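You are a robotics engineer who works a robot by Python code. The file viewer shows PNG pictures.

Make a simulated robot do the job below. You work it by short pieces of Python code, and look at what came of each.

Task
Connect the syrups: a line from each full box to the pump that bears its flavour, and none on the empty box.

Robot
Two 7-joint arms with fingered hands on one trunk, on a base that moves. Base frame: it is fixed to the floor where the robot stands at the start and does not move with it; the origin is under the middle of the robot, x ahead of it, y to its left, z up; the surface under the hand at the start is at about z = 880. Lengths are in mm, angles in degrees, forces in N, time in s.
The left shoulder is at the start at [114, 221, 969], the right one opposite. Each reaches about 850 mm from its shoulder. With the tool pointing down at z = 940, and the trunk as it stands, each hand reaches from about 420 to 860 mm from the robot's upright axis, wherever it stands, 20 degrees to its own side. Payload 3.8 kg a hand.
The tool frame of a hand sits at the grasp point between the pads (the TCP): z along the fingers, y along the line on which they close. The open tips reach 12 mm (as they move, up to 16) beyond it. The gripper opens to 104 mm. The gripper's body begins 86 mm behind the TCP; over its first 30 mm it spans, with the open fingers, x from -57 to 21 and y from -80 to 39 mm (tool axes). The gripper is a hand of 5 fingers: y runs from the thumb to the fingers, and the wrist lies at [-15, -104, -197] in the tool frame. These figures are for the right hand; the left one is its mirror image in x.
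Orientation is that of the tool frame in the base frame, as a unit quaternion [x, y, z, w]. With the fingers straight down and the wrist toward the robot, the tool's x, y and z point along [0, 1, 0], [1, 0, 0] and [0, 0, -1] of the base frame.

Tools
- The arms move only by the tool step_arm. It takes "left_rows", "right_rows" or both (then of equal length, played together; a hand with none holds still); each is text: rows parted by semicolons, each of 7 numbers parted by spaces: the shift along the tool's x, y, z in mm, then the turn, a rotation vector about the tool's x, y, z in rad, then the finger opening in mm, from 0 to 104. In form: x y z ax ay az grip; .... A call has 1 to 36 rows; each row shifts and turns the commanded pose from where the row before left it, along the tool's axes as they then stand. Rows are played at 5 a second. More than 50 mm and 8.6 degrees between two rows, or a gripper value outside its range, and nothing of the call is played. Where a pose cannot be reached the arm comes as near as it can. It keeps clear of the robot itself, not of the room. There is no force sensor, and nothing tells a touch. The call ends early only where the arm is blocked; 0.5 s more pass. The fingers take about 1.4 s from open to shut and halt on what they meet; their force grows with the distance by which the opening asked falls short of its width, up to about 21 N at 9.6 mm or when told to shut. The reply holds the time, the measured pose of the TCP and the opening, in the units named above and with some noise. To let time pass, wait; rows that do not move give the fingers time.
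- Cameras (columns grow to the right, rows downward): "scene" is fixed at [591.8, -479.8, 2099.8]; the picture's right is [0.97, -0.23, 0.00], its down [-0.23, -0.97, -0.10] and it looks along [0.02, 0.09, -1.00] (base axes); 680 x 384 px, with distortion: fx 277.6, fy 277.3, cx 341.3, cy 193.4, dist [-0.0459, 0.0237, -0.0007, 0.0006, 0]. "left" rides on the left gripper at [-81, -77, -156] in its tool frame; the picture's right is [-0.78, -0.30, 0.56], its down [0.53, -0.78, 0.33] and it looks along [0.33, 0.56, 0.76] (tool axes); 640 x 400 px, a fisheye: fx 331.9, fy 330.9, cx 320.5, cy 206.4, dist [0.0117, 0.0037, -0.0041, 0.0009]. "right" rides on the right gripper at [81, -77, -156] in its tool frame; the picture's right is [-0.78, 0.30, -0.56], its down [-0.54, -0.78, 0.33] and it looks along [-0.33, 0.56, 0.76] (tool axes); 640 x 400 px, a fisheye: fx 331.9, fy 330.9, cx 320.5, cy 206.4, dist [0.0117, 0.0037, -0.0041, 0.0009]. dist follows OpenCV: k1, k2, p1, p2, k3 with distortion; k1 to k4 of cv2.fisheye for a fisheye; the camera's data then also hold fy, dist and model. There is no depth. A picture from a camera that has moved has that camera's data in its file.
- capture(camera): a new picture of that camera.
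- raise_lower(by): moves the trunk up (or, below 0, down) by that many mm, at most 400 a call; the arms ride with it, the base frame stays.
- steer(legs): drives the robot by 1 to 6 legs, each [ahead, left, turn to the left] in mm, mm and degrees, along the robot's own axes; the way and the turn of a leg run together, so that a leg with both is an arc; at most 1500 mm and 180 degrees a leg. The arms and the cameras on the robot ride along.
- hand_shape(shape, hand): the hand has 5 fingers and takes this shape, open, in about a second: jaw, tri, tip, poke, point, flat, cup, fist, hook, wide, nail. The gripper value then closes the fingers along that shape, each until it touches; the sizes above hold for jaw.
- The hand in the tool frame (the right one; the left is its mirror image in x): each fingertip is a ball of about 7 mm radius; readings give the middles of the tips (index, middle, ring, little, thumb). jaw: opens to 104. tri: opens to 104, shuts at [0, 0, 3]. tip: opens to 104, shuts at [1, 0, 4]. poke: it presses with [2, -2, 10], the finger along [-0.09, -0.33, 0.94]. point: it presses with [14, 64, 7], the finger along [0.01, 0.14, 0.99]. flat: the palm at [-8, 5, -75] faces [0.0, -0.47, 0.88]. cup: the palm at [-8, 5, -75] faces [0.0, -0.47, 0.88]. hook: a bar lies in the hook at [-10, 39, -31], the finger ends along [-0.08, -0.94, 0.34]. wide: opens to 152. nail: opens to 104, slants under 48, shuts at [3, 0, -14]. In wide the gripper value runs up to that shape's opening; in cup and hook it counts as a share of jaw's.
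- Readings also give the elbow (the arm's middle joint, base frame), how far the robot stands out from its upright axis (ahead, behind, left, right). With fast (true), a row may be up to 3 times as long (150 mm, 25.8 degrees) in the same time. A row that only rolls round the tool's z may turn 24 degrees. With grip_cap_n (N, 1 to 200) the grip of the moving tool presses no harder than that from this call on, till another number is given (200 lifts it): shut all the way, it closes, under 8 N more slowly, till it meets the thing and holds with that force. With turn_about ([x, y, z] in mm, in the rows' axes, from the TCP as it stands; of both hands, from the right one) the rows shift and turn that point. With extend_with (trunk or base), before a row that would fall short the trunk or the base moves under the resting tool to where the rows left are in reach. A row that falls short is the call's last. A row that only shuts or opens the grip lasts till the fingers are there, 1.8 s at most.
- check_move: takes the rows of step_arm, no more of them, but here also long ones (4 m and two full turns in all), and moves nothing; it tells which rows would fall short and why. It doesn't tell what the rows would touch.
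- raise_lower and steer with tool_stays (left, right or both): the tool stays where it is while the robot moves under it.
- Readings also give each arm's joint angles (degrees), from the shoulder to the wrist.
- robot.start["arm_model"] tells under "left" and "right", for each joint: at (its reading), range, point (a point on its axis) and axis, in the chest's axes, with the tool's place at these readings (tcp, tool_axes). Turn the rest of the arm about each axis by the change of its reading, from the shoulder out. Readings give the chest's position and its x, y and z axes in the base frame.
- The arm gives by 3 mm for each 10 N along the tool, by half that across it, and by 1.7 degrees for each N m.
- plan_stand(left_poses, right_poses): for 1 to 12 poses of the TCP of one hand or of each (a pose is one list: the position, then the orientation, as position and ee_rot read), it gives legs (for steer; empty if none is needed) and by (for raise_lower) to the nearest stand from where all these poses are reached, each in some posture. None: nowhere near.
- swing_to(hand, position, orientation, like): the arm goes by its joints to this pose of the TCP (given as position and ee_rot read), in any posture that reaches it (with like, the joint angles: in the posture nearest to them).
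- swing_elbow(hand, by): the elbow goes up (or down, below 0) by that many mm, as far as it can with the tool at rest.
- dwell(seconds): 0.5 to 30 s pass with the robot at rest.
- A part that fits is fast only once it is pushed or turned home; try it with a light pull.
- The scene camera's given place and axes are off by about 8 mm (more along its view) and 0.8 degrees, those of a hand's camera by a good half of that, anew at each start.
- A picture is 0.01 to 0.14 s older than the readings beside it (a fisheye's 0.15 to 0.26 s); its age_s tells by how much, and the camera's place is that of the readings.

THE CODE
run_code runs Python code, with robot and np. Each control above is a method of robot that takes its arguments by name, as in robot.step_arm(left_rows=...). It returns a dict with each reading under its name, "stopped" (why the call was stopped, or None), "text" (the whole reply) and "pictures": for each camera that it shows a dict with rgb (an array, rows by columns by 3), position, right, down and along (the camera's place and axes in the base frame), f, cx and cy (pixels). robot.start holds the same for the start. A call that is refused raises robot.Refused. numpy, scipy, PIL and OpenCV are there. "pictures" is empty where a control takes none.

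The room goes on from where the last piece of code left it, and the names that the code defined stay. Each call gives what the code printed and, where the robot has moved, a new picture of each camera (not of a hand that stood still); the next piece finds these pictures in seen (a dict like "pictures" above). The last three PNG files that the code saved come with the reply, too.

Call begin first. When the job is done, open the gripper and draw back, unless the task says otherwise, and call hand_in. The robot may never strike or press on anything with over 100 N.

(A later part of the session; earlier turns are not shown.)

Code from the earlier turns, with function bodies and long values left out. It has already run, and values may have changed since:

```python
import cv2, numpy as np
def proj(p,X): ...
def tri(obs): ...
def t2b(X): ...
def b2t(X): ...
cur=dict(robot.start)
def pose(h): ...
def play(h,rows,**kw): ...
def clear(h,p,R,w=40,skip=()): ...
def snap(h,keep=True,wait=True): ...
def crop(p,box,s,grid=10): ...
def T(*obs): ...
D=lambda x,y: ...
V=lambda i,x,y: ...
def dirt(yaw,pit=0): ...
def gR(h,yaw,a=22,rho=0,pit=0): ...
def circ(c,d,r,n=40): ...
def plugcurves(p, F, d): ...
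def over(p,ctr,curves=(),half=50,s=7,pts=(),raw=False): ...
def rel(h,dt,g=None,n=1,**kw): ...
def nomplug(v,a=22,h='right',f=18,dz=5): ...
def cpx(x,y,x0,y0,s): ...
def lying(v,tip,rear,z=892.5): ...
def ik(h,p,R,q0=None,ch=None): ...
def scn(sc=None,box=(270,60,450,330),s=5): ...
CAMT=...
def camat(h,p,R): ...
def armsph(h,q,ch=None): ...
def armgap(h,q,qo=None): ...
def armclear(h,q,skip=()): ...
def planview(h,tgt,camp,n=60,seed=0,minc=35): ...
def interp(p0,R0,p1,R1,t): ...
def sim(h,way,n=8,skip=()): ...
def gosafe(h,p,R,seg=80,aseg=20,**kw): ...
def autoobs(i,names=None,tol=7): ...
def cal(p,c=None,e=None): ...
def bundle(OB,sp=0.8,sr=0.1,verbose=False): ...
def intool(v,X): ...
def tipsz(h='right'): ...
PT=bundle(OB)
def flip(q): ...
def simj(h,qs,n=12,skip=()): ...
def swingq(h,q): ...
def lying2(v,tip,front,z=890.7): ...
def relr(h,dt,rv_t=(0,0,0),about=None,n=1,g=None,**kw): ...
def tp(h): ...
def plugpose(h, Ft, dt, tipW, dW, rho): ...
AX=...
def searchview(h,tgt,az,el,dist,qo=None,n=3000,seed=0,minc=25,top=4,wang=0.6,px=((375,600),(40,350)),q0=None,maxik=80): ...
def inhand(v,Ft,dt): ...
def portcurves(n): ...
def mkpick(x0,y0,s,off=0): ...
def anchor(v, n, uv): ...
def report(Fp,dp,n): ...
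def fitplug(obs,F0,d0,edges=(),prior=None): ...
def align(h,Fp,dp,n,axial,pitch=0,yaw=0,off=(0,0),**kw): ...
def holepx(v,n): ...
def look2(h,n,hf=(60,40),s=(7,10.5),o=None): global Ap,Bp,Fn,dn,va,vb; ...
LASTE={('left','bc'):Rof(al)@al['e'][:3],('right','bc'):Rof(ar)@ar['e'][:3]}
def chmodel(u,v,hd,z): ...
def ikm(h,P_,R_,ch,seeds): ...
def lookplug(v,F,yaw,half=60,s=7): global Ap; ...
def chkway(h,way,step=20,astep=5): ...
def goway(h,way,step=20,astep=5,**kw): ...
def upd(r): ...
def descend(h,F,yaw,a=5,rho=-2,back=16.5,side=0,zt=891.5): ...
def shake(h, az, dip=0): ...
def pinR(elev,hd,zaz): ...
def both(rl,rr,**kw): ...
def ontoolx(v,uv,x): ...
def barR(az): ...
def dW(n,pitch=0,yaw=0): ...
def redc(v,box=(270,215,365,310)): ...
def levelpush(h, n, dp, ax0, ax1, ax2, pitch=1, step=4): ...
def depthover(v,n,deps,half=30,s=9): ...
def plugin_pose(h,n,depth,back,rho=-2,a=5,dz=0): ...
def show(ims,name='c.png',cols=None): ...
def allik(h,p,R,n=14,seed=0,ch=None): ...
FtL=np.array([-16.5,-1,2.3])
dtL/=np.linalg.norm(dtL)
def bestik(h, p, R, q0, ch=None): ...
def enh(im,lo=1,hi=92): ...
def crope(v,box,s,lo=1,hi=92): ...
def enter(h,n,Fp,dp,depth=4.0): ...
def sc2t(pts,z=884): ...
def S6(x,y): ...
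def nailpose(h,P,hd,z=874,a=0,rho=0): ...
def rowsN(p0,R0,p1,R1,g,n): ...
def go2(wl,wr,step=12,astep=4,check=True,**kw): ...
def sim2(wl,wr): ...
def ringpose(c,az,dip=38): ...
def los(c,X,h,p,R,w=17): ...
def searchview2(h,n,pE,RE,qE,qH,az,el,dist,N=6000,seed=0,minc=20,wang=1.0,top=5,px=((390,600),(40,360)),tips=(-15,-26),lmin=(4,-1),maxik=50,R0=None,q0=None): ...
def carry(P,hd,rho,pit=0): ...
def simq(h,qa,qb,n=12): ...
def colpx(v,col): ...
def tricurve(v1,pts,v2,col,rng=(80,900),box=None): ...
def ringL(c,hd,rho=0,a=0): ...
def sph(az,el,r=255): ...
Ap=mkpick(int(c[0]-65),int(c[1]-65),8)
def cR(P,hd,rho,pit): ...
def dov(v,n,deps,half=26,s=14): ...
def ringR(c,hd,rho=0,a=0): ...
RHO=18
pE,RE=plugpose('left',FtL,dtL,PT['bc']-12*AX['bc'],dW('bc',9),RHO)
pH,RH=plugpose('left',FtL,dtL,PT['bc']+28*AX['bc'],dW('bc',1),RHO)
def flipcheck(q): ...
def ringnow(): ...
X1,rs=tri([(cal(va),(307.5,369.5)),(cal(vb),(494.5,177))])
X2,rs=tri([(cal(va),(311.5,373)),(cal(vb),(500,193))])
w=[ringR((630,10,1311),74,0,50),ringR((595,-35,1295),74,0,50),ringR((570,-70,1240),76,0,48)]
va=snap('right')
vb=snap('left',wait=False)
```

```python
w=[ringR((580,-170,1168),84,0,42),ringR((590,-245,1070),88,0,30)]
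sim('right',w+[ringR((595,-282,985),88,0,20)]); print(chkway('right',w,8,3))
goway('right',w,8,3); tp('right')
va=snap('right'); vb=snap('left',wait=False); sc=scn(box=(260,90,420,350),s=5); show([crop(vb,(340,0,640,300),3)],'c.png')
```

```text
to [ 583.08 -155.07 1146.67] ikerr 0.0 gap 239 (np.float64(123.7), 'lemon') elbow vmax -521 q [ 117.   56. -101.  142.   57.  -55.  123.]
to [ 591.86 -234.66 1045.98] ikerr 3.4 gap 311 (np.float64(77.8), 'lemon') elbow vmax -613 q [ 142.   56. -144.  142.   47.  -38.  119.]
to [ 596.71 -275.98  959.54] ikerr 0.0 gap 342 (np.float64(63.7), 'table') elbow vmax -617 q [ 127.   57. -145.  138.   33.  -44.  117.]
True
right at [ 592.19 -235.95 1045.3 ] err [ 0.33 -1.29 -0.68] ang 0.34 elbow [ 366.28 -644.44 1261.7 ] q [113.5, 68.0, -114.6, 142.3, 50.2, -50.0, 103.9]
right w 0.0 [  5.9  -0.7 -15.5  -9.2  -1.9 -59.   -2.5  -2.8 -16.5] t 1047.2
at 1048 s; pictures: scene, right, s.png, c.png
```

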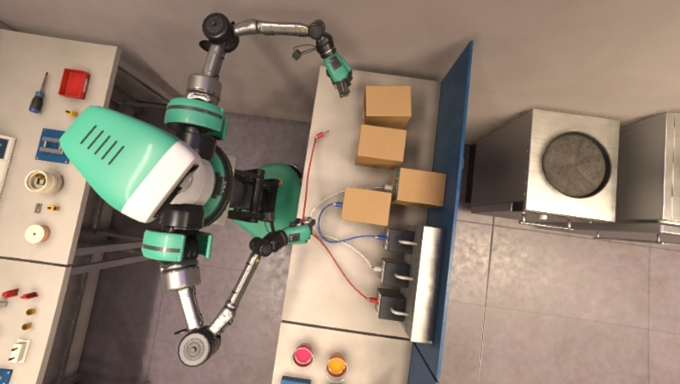

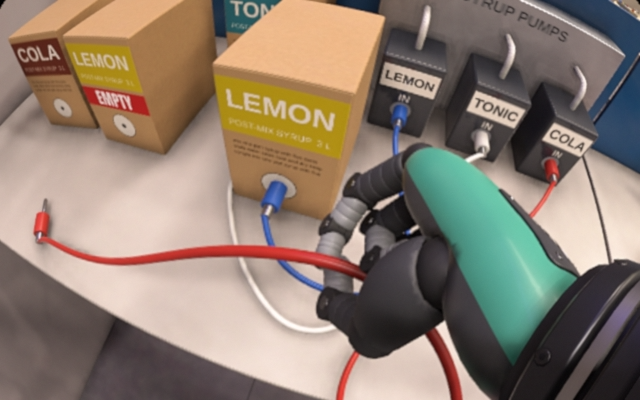

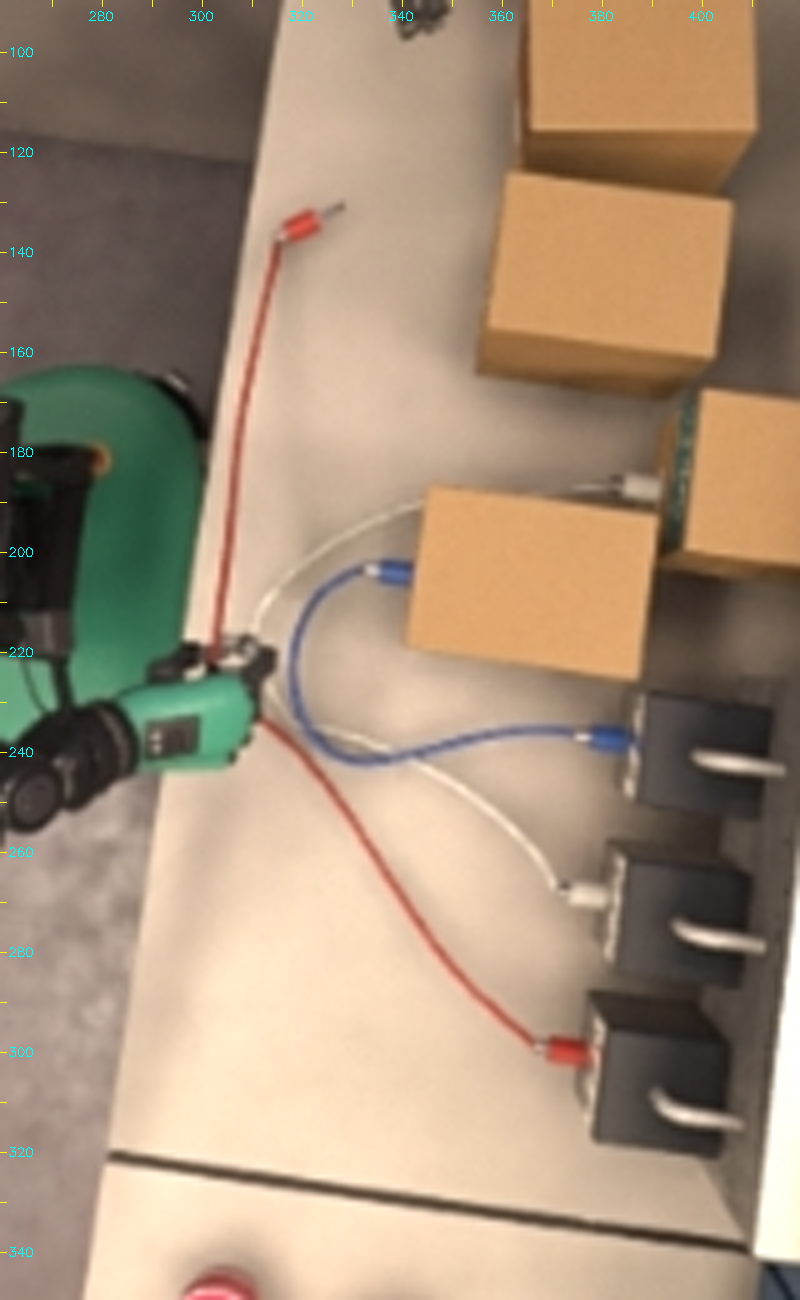

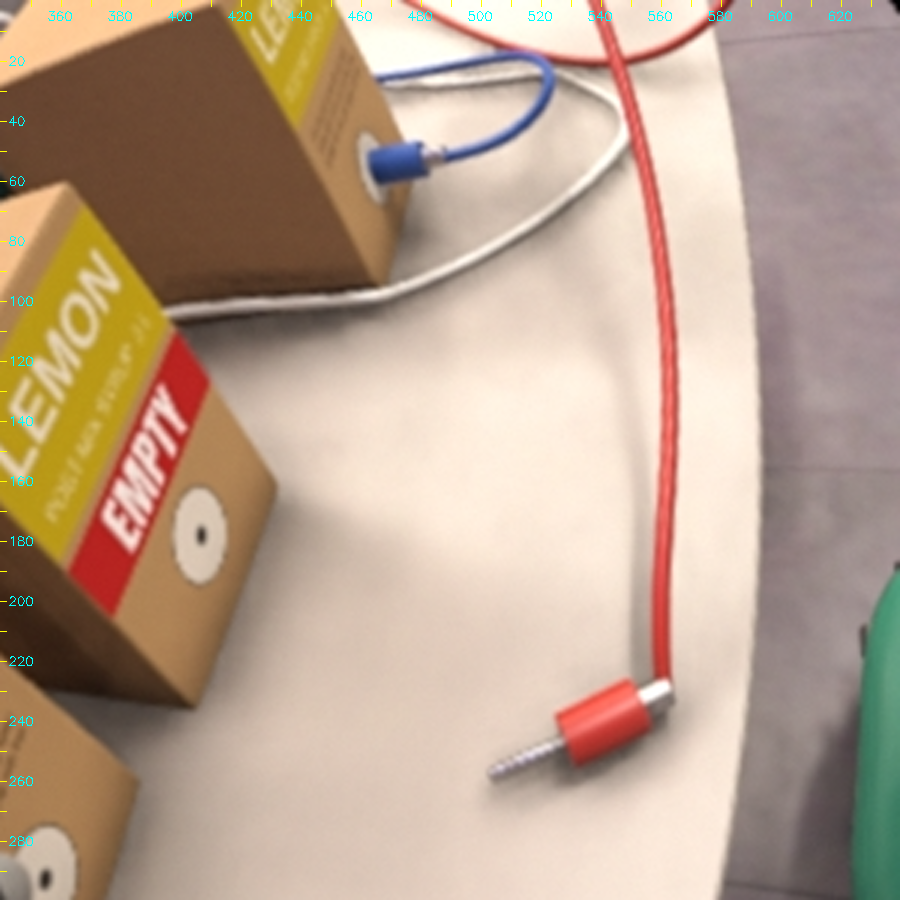

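```python
Fr,yr=lying2(vb,(505.5,256.5),(528.5,246)); print(Fr,yr)
Rg=gR('left',yr,5,0); pg=Fr-17*dirt(yr); pg[2]=935
wl=[(t2b([630,210,1110]),gR('left',165,0,-5)),(t2b([600,170,1090]),gR('left',100,0,5)),(t2b([585,140,1010]),gR('left',50,5,5)),(t2b(pg),Rg)]
def cL(P,hd,rho,pit): return plugpose('left',FtL,dtL,t2b(P),t2b(dirt(hd,pit)),rho)
wc=[(t2b(pg-[0,0,25]),Rg),cL((680,200,918),22,10,3),cL((725,240,921),6.5,RHO,9),(pE,RE),(pH,RH)]
sim('left',wl+wc); print(chkway('left',wl,25,7))
```

```text
len 26.895430820042474
[597.9 146.9 890.7] 33.280024189425575
to [ 630.  210. 1110.] ikerr 0.0 gap 342 (np.float64(41.7), 'wall') elbow vmax 347 q [ 87.  68. -68.  74. -53. 107.  91.]
to [ 600.  170. 1090.] ikerr 0.0 gap 333 (np.float64(114.5), 'empty') elbow vmax 312 q [ 122.   58. -117.   89.  -55.  113.   40.]
to [ 585.  140. 1010.] ikerr 0.0 gap 243 (np.float64(109.8), 'empty') elbow vmax 289 q [ 118.   54. -121.  109.  -79.  107.   11.]
to [583.68 137.57 935.  ] ikerr 0.0 gap 211 (np.float64(41.2), 'table') elbow vmax 278 q [ 110.   49. -127.  110.  -92.  101.    2.]
to [583.68 137.57 910.  ] ikerr 0.0 gap 204 (np.float64(16.2), 'table') elbow vmax 261 q [ 108.   47. -128.  108.  -93.   98.    3.]
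to [636.35 183.61 916.35] ikerr 0.0 gap 213 (np.float64(16.5), 'table') elbow vmax 292 q [ 112.   57. -129.  107. -104.   88.  -17.]
to [679.   236.02 914.32] ikerr 0.0 gap 288 (np.float64(12.8), 'table') elbow vmax 320 q [ 113.   68. -131.  103. -112.   70.  -40.]
to [705.45 239.81 917.76] ikerr 0.0 gap 342 (np.float64(10.4), 'cola') elbow vmax 319 q [ 112.   64. -129.   97. -109.   69.  -42.]
to [744.72 244.29 924.24] ikerr 0.0 gap 342 (np.float64(-1.2), 'cola') elbow vmax 306 q [ 107.   52. -126.   77.  -96.   73.  -55.]
True
at 1048 s; pictures: scene
```

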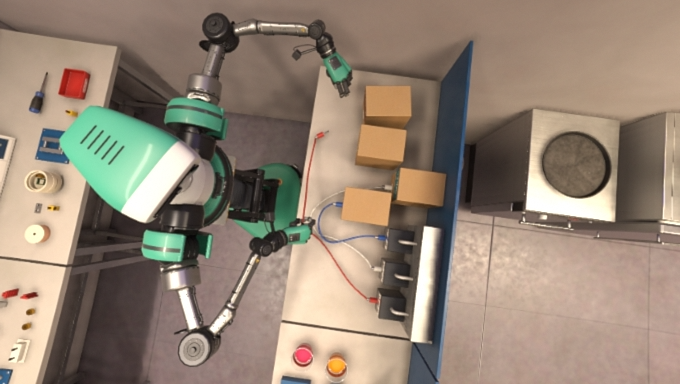

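```python
goway('left',wl,25,7)
va=snap('left'); lookplug(va,Fr,yr,half=70,s=7)
```

```text
left at [585.58 134.81 933.9 ] err [ 1.9  -2.76 -1.1 ] ang 0.17 elbow [ 426.45  263.64 1261.7 ] q [105.9, 49.3, -122.0, 109.2, -93.8, 103.3, 2.1]
crop origin 300 188 scale 7
at 1056 s; pictures: scene, left, c.png
```

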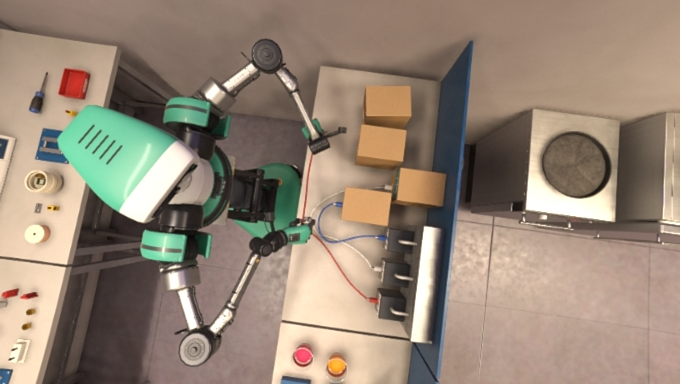

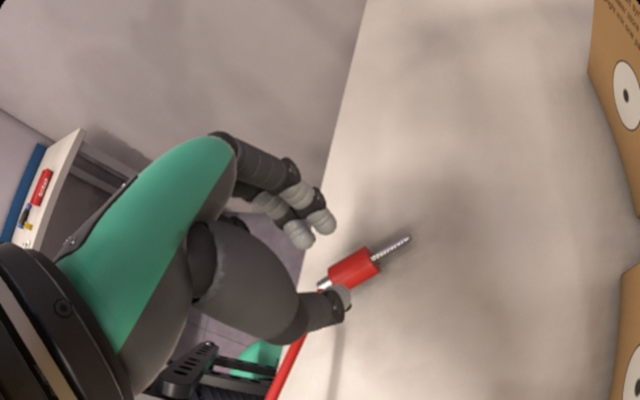

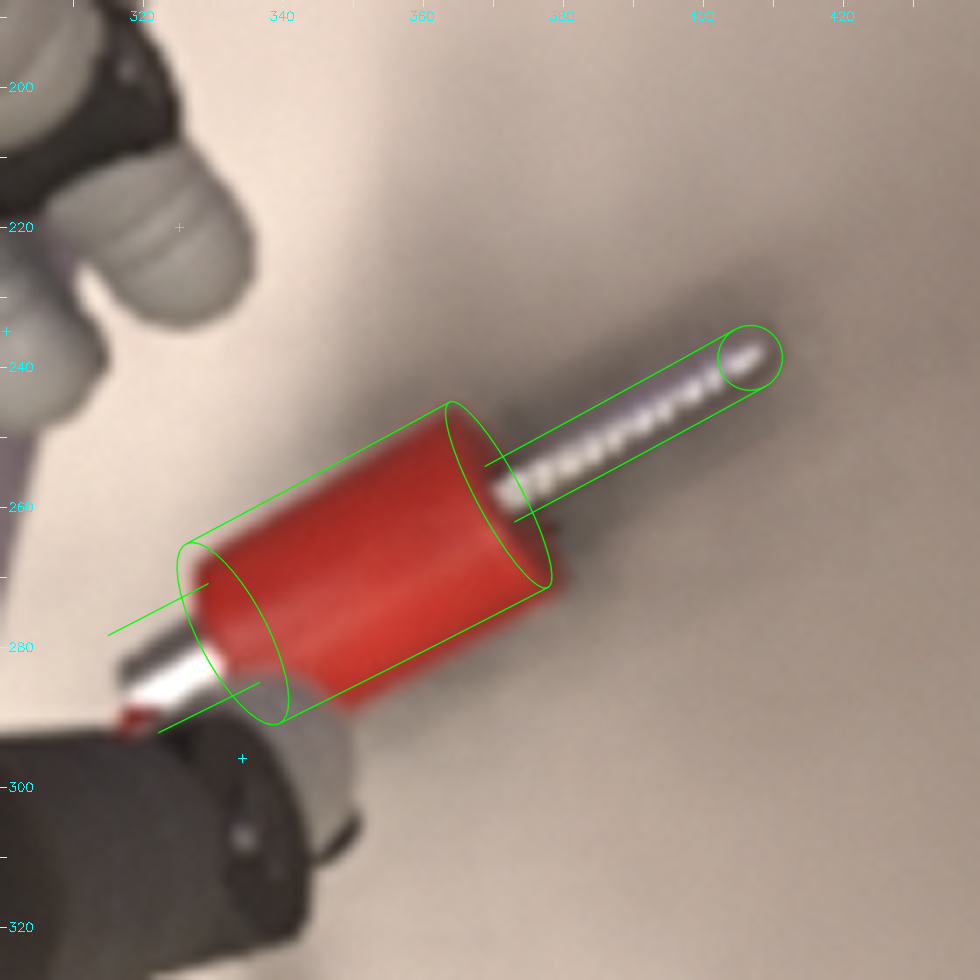

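```python
Fr,yr=lying2(va,Ap(749,360),Ap(510,503)); print(Fr,yr)
descend('left',Fr,yr,rho=-1,back=17,zt=892.2)
va=snap('left'); Fn,dn=inhand(va,FtL,dtL); vb=snap('right',wait=False)
c=proj(cal(va),Fn)[0]; Ap=mkpick(int(c[0]-65),int(c[1]-65),7)
show([over(va,Fn,plugcurves(cal(va),Fn,dn),half=65,s=7),crop(vb,(0,170,90,260),10)],'c.png')
```

```text
len 26.236815239416625
[598.86 145.87 890.7 ] 35.845035187419086
left at(t) [584.58 137.42 914.6 ] err [-0.5  1.5 -0.4] ang 0.40 w 29.9 q [103.2, 47.7, -122.5, 106.4, -93.7, 102.2, 4.3]
left at(t) [585.66 136.01 899.7 ] moved [  1.08  -1.41 -14.9 ] w 29.9
left at(t) [584.36 136.59 892.6 ] moved [-1.29  0.58 -7.1 ] w 29.9
tips z [889.68 888.78 889.36] err [ 0.71 -0.67]
crop origin 279 180 scale 7
at 1058 s; pictures: scene, left, c.png
```

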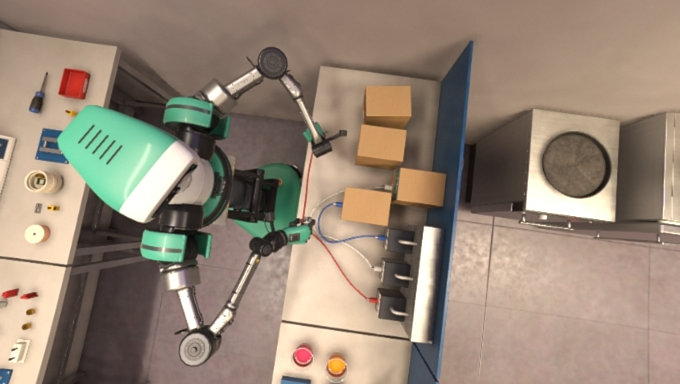

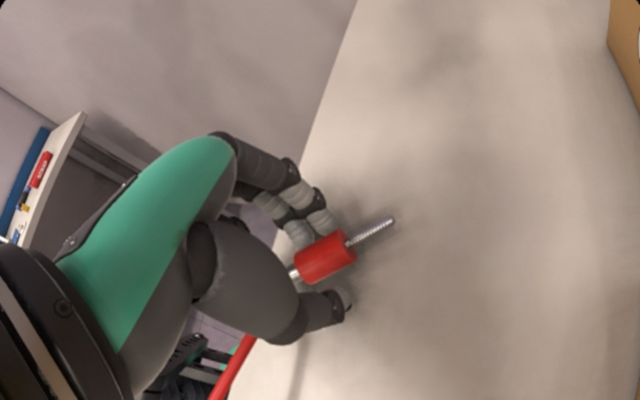

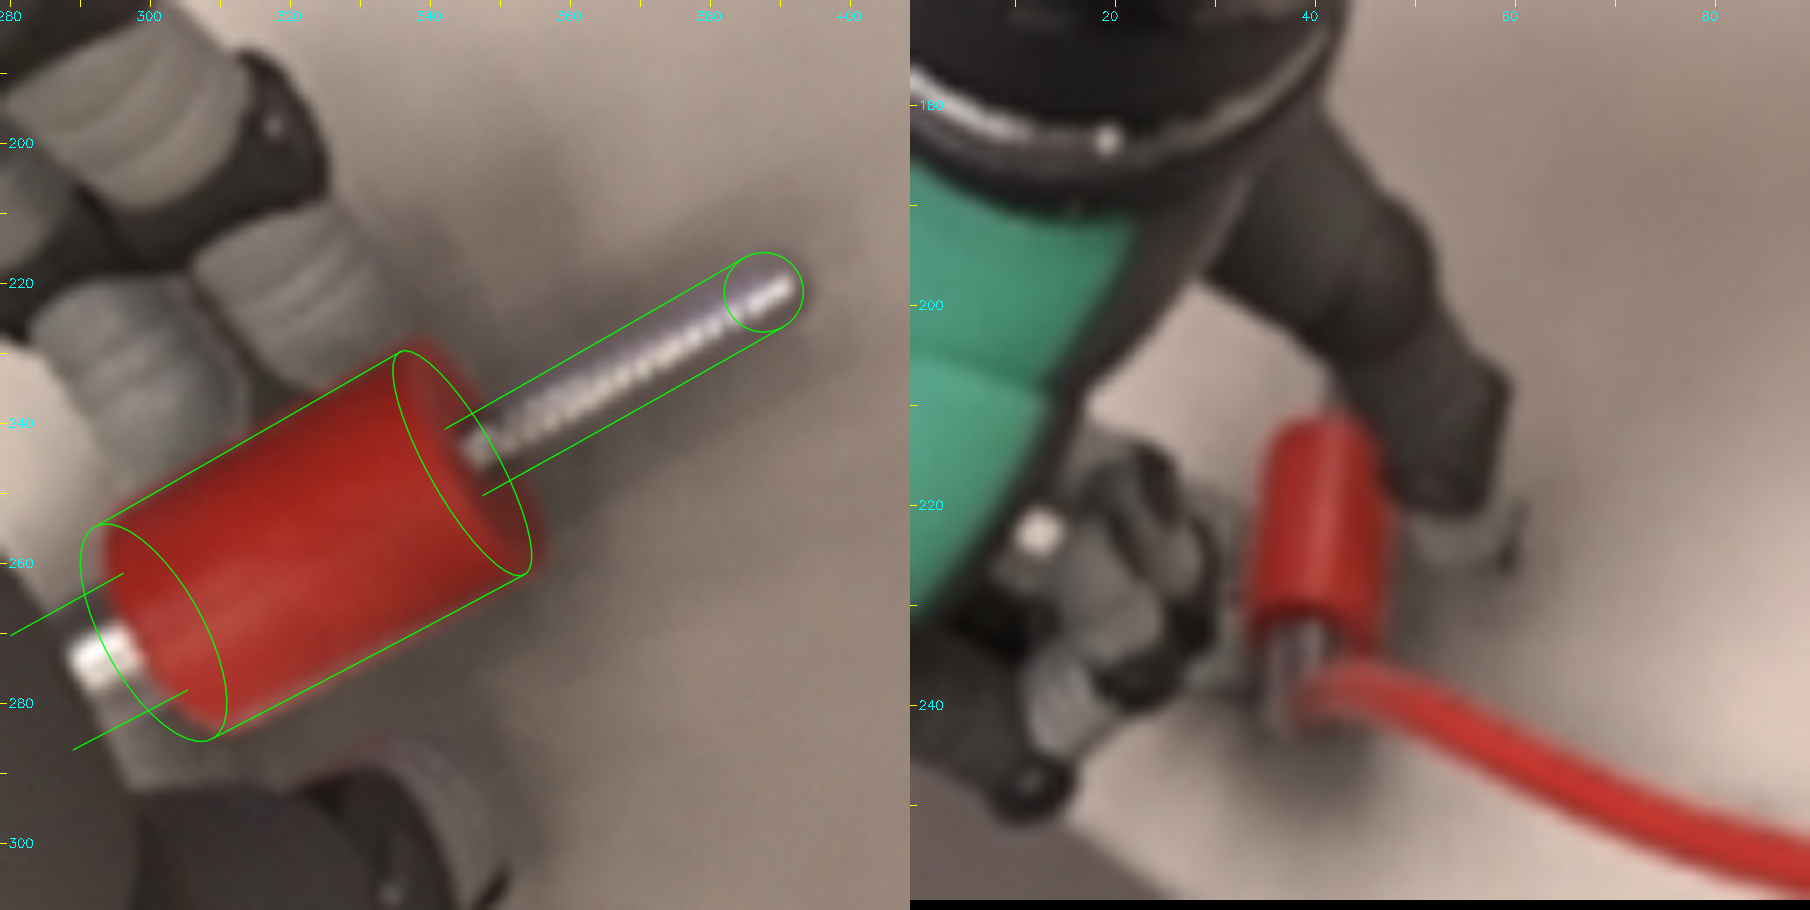

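```python
qE=ik('left',pE,RE,[112,64,-129,97,-109,69,-42])[0]; qH=ik('left',pH,RH,qE)[0]
rng=np.random.default_rng(0); c_,Rc_=CAMT['right']; out=[]; rear=np.array([723,241,924.]); vq=cal(vb)
for k in range(2500):
    c=np.array([rng.uniform(580,700),rng.uniform(-110,20),rng.uniform(950,1120)]); hd,rho,a=rng.uniform(75,120),rng.uniform(-30,25),rng.uniform(10,60)
    D=np.linalg.norm(c-rear)
    if D>365: continue
    p,R=ringR(c,hd,rho,a); cam=p+R@c_; w=b2t(cam-PT['bc']); el=np.degrees(np.arcsin(w[2]/np.linalg.norm(w))); az=np.degrees(np.arctan2(w[1],w[0]))%360
    M=R@vb['tR'].T; q=dict(vq); q['position']=cam
    for kk in ('right','down','along'): q[kk]=M@vq[kk]
    px=proj(q,PT['bc']-15*AX['bc'])[0]
    if not(45<px[0]<270 and 40<px[1]<360): continue
    if clear('right',p,R)[0][0]<20: continue
    ls=[los(cam,PT['bc']+t*AX['bc'],'left',pE,RE) for t in (-1,-15,-26)]
    if min(ls[0])<2 or min(ls[1])<3: continue
    out.append((el+0.08*np.linalg.norm(w),c,hd,rho,a,az,el,np.linalg.norm(w),px,ls,D))
out.sort(key=lambda t:t[0]); print(len(out)); RES=[]
qr=np.array(cur['right_joint angles'])
for o in out[:25]:
    p,R=ringR(o[1],o[2],o[3],o[4]); q,e,el=ik('right',p,R,[105,35,-94,115,52,-51,110])
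    if e>0.5: continue
    RES.append(o); print(len(RES)-1,o[1].round(),np.round(o[2:8]),o[8].round(),[float(min(l)) for l in o[9]],round(o[10]),q.round(),'gap %.0f'%min(armgap('right',q,qE),armgap('right',q,qH)),armclear('right',q))
    if len(RES)>9: break
```

```text
887
0 [658.  -5. 967.] [ 90. -29.  56. 233.  18. 414.] [180. 231.] [14.2, 10.6, 4.0] 258 [  66.   22. -103.   98.  -39.  -44.  156.] gap 163 (np.float64(30.9), 'lemon')
1 [654.   3. 959.] [100. -27.  51. 234.  18. 411.] [207. 195.] [13.6, 11.5, 4.7] 250 [ 48.  22. -79.  97. -24. -24. 120.] gap 153 (np.float64(33.9), 'lemon')
2 [650.   6. 961.] [118. -29.  29. 231.  19. 406.] [228. 145.] [14.3, 9.1, 2.6] 249 [ 69.  22. -96.  99.  -8. -29. 106.] gap 150 (np.float64(38.3), 'table')
3 [640. -49. 964.] [ 83. -29.  56. 232.  16. 448.] [143. 231.] [16.0, 10.2, 4.0] 304 [  70.   26. -110.  107.  -38.  -57.  158.] gap 211 (np.float64(34.7), 'lemon')
4 [671. -15. 952.] [ 98. -20.  17. 228.  24. 352.] [105.  79.] [12.7, 6.4, -0.4] 263 [  88.   10. -112.   99.   15.  -62.  118.] gap 142 (np.float64(24.7), 'lemon')
5 [648. -25. 964.] [108. -26.  14. 227.  21. 394.] [149.  85.] [12.9, 4.8, -1.3] 280 [  87.   16. -113.  107.    5.  -60.  115.] gap 174 (np.float64(34.1), 'lemon')
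6 [628. -25. 958.] [107. -29.  38. 231.  17. 440.] [204. 156.] [16.0, 9.3, 3.0] 285 [ 63.  29. -97. 107. -23. -35. 123.] gap 184 (np.float64(37.2), 'table')
7 [622. -86. 958.] [ 90. -27.  19. 227.  18. 426.] [61. 80.] [13.3, 5.5, -0.3] 344 [  87.   19. -117.  118.    2.  -80.  129.] gap 222 (np.float64(34.1), 'table')
8 [637. -92. 952.] [ 88. -25.  26. 231.  18. 432.] [ 59. 107.] [15.6, 8.9, 2.5] 345 [  82.   25. -114.  116.   -5.  -71.  130.] gap 233 (np.float64(29.3), 'table')
9 [647. -59. 950.] [ 99. -24.  35. 234.  18. 435.] [138. 132.] [14.6, 11.4, 4.7] 310 [  72.   30. -103.  110.  -13.  -46.  126.] gap 222 (np.float64(20.5), 'lemon')
at 1058 s; pictures: none, as the robot has not moved
```

```python
pl2,Rl2=pose('left'); pr2,Rr2=pose('right')
WL=[(pl2+[0,0,14],Rl2),cL((680,200,918),22,10,3),cL((725,240,921),6.5,RHO,9),(pE,RE)]
WR=[ringR((593,-232,1068),88,0,30),ringR((612,-140,1030),93,-10,34),ringR((626,-75,995),97,-19,37),ringR((630,-55,985),98,-22,38)]
sim2(WL,WR)
p,R=WR[-1]; cam=p+R@c_; print([los(cam,PT['bc']+t*AX['bc'],'left',pE,RE) for t in (-1,-15,-26)])
```

```text
gap 186 err 0.0 0.0 (np.float64(3.9), 'table') (np.float64(72.4), 'lemon') [ 102.   47. -123.  106.  -94.  101.    5.] [ 109.   64. -111.  141.   49.  -51.  106.]
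gap 183 err 0.0 0.0 (np.float64(15.0), 'table') (np.float64(49.6), 'lemon') [ 107.   59. -124.  106. -106.   89.  -17.] [  94.   46. -109.  132.   20.  -52.  122.]
gap 196 err 0.0 0.0 (np.float64(12.8), 'table') (np.float64(38.4), 'lemon') [ 108.   69. -125.  103. -114.   72.  -40.] [  83.   34. -108.  120.   -1.  -50.  129.]
gap 204 err 0.0 0.0 (np.float64(10.4), 'cola') (np.float64(37.0), 'lemon') [ 107.   65. -124.   96. -111.   70.  -43.] [  80.   30. -107.  116.   -8.  -49.  131.]
[(np.float64(19.3), np.float64(15.5)), (np.float64(10.1), np.float64(28.4)), (np.float64(2.8), np.float64(38.6))]
at 1058 s; pictures: none, as the robot has not moved
```

```python
play('left',[[0,0,0,0,0,0,23]]); play('left',[[0,0,0,0,0,0,0]],grip_cap_n=11); tp('left')
play('left',[[0,0,0,0,0,0,0]]); tp('left')
rel('left',[3,2,12],n=2)
va=snap('left'); Fn,dn=inhand(va,FtL,dtL); tp('left'); tp('right')
show([over(va,Fn,plugcurves(cal(va),Fn,dn),half=65,s=7)],'c.png')
```

```text
left w 21.2 [ -8.5  16.2   3.5   8.6  17.    3.3  -1.  -14.7   2.1] t 1060.0
left w 20.8 [ -8.5  16.2   3.5   8.7  16.2   2.9  -1.  -14.7   2.1] t 1060.3
left at(t) [588.86 136.6  904.2 ] moved [ 4.55  0.14 11.7 ] w 20.4
left w 20.4 [ -8.5  16.2   3.5   8.7  16.2   2.9   0.5 -14.6   2.3] t 1061.6
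right w 0.0 [  5.9  -0.7 -15.5  -9.2  -1.9 -59.   -2.5  -2.8 -16.5] t 1061.6
crop origin 281 182 scale 7
at 1062 s; pictures: scene, left, c.png
```

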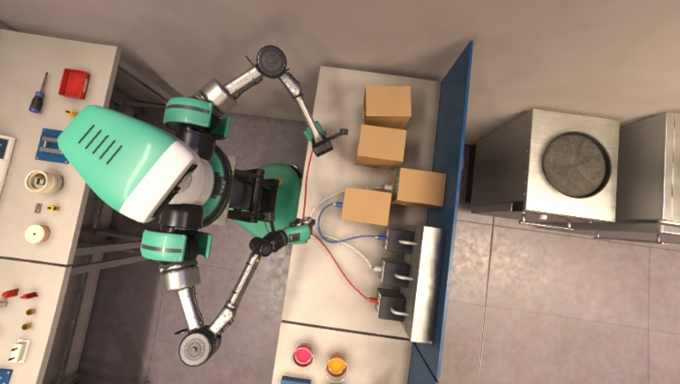

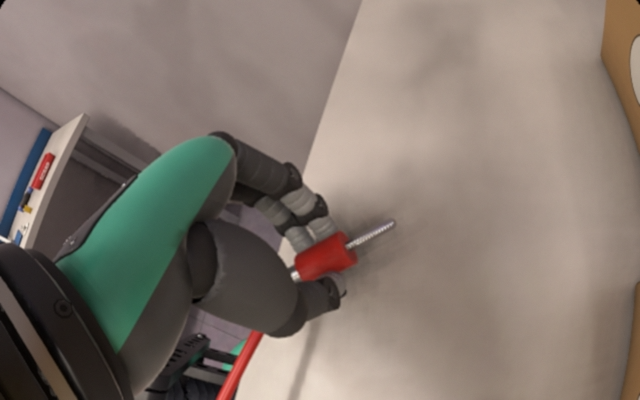

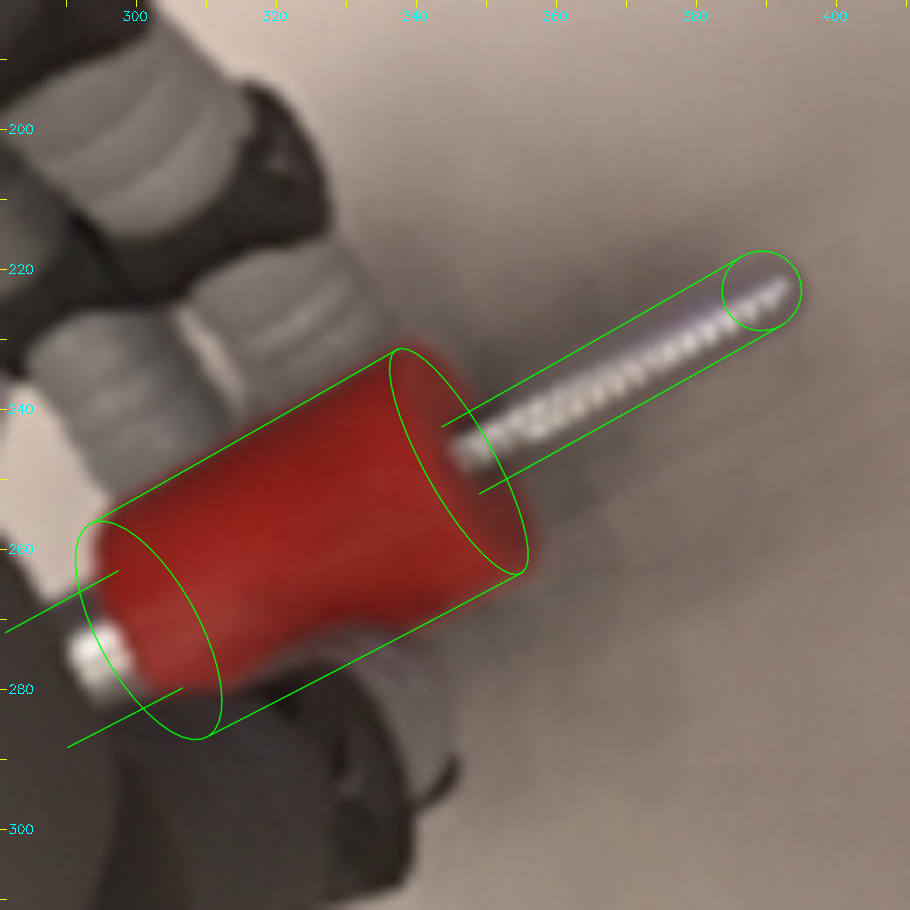

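```python
r=go2(WL[1:],WR[1:],step=13,astep=4); print(r['left_width'],r['time_s'])
Ft,dt=FtL,dtL
LASTE.pop(('left','bc'),None); LASTE.pop(('right','bc'),None)
look2('left','bc',hf=(70,30),s=(6,14))
```

```text
19 rows None L [705.53 240.62 917.  ] [ 0.08  0.81 -0.76] R [637.61 -40.92 964.9 ] [-0.15 -0.79  0.05]
20.4 1065.9
crop origin 296 165 scale 6
crop origin 116 133 scale 14
at 1067 s; pictures: scene, right, left, c.png, d.png
```

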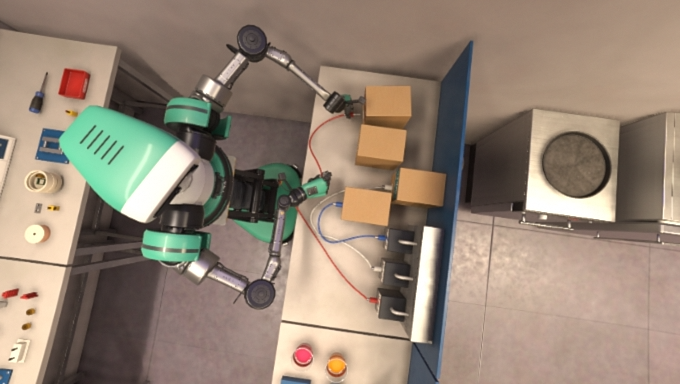

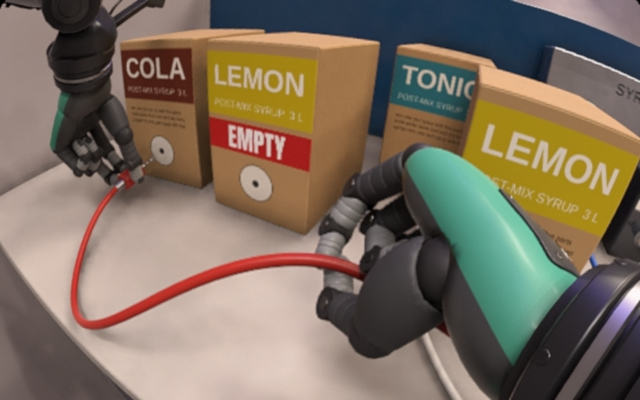

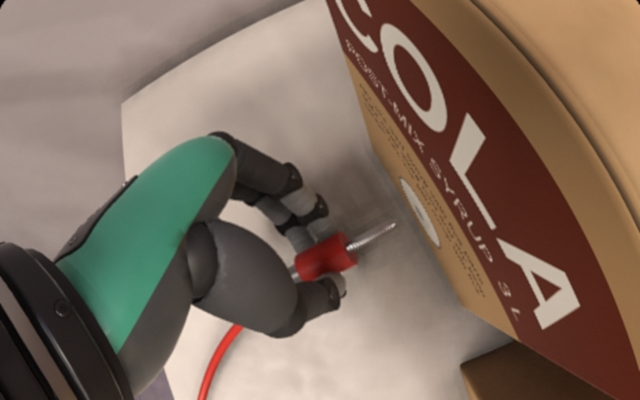

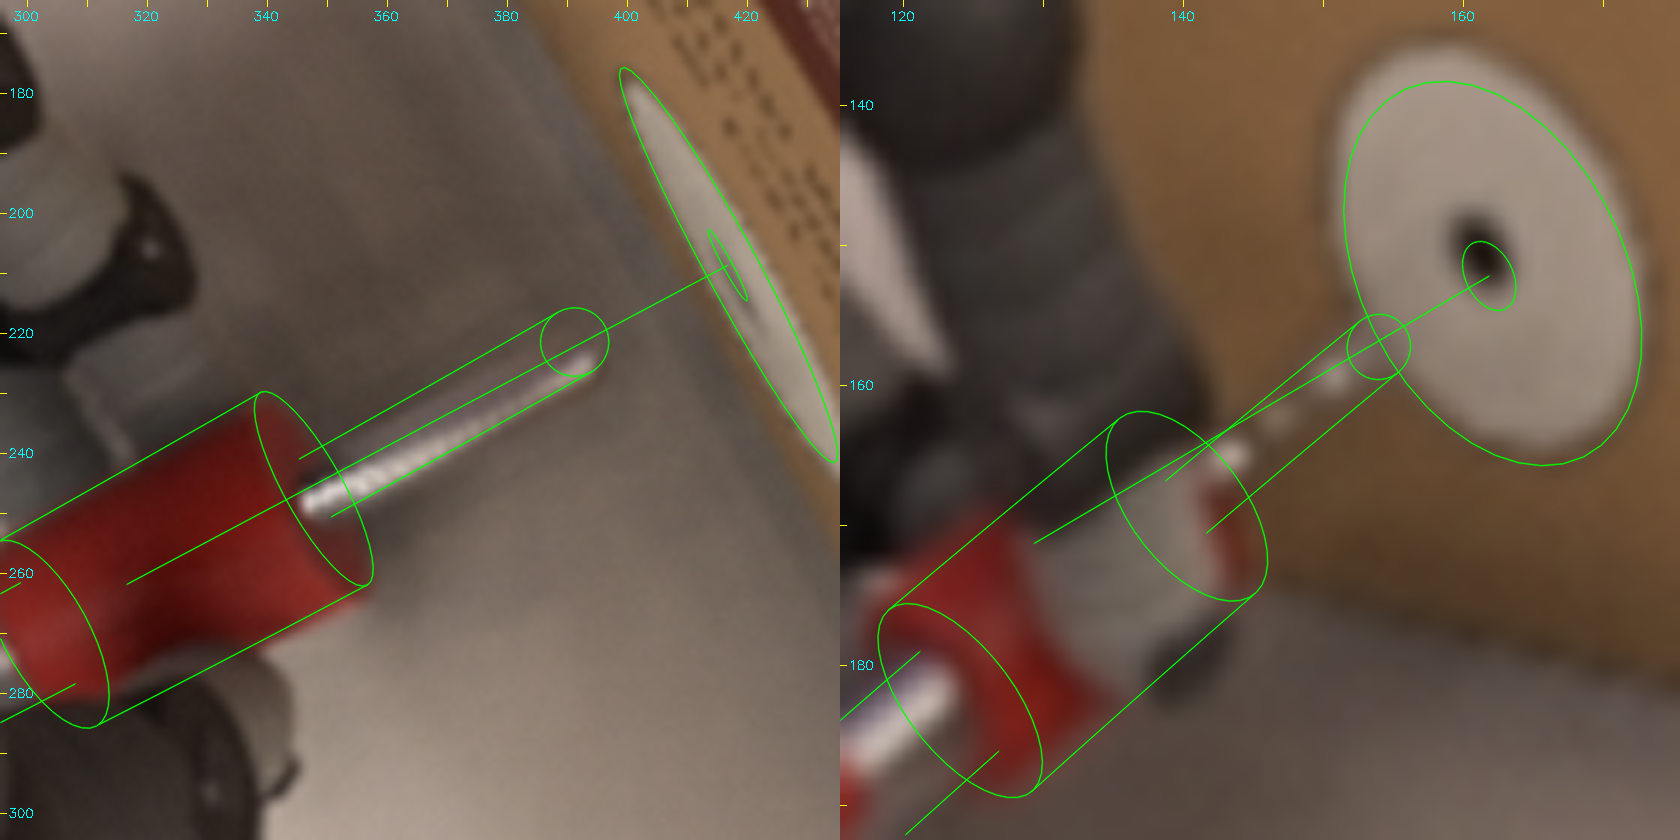

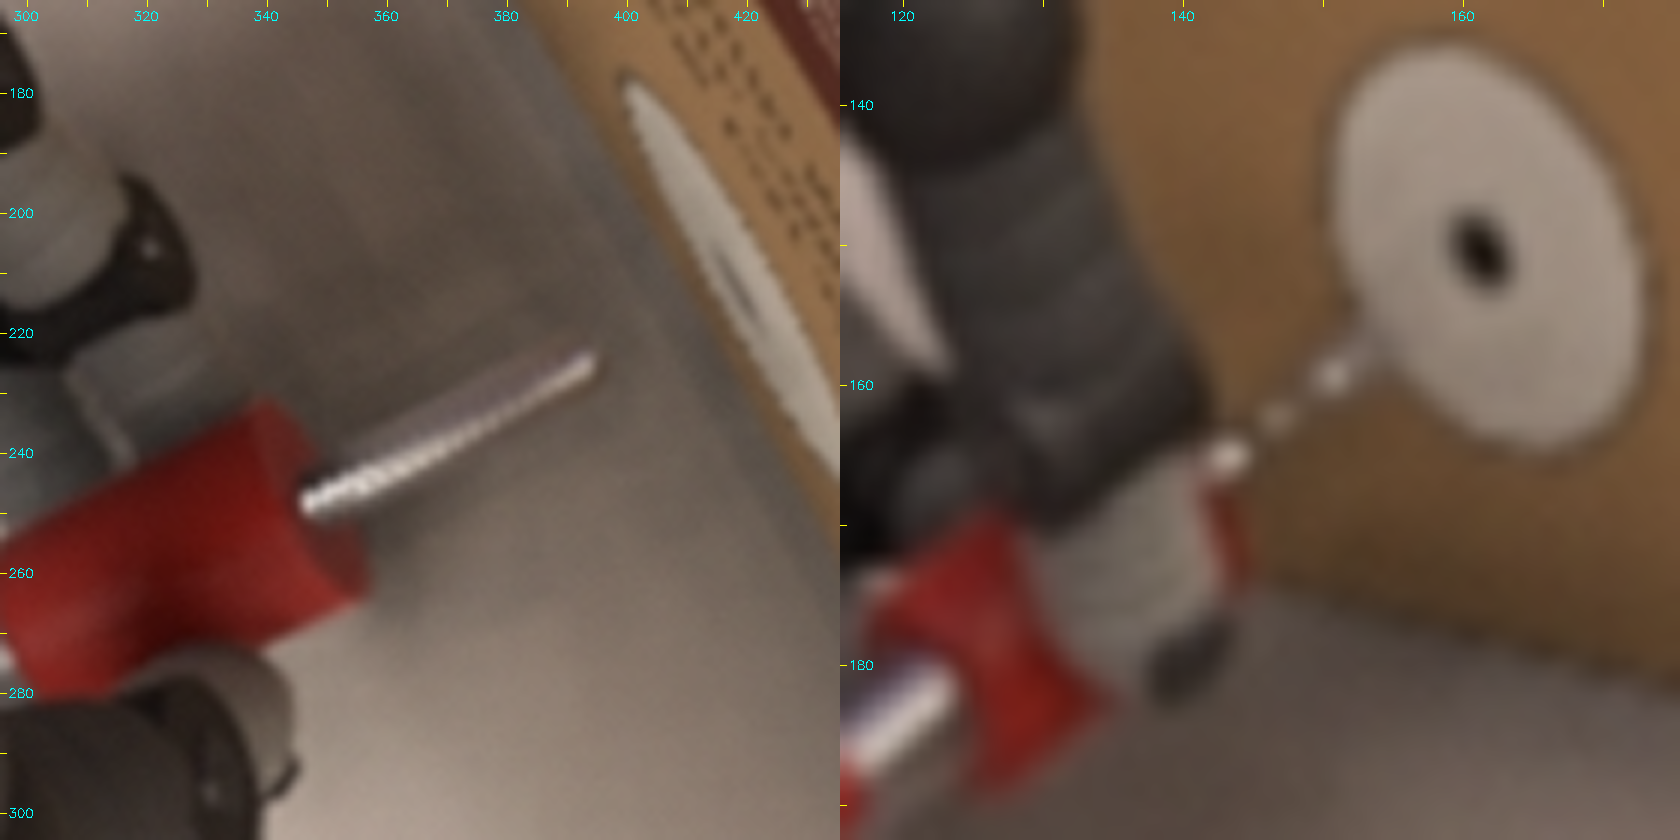

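```python
A=anchor(va,'bc',Ap(738,288)); B=anchor(vb,'bc',Bp(1481,252))
Fp,dp=fitplug([(A,27,Ap(573,360)),(A,0,Ap(315,496)),(B,27,Bp(1368,348)),(B,-30,Bp(951,703))],Fn,dn,prior=[3,3,3,.2,.06])
report(Fp,dp,'bc')
show([over(A,Fp+12*dp,plugcurves(cal(A),Fp,dp)+portcurves('bc'),half=70,s=6),over(B,Fp+10*dp,plugcurves(cal(B),Fp,dp)+portcurves('bc'),half=30,s=14)],'c.png')
```

```text
left anchor shift [-0.12  2.2   0.3 ]
right anchor shift [-0.19 -0.93 -2.15]
res px [ 0.1 -0.1  0.2  0.2 -0.5 -0.  -1.1  0.1]
tip (axial,left,up) [-12.55   1.84  -3.09] yaw -1.2 pitch 9.4 front [-42.14   2.43  -7.97]
crop origin 297 167 scale 6
crop origin 114 134 scale 14
at 1067 s; pictures: c.png
```

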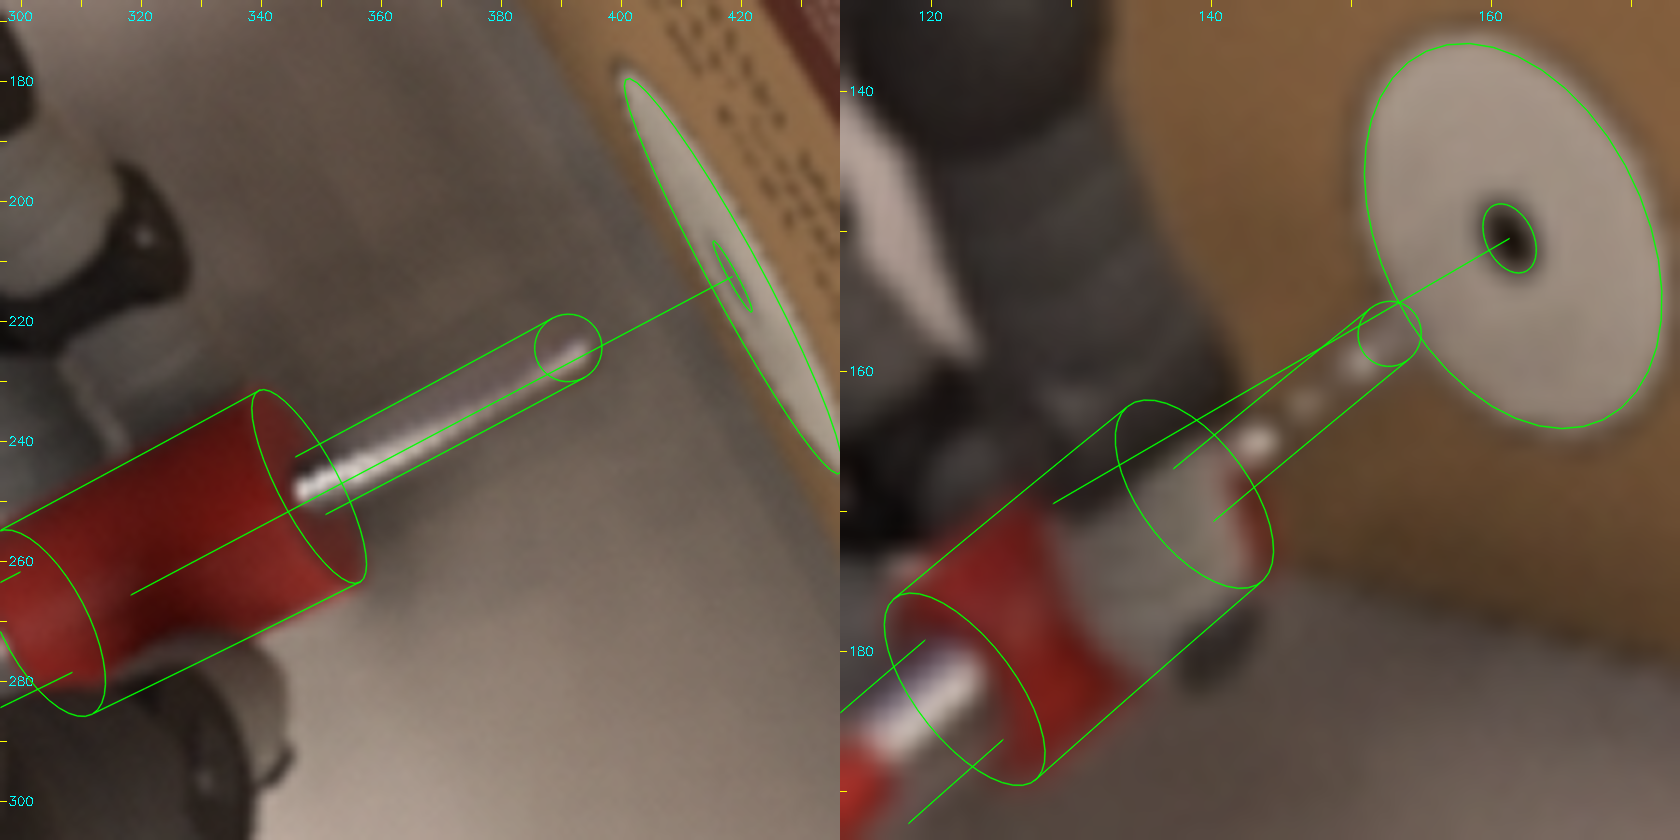

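```python
enter('left','bc',Fp,dp,-4)
look2('left','bc',hf=(70,24),s=(6,17.5))
```

```text
left w 20.4 [ -8.5  16.2   3.5   7.   15.8   3.4  -0.3 -14.8   1.8] t 1069.9
crop origin 296 165 scale 6
crop origin 127 134 scale 17.5
at 1071 s; pictures: scene, left, c.png, d.png
```

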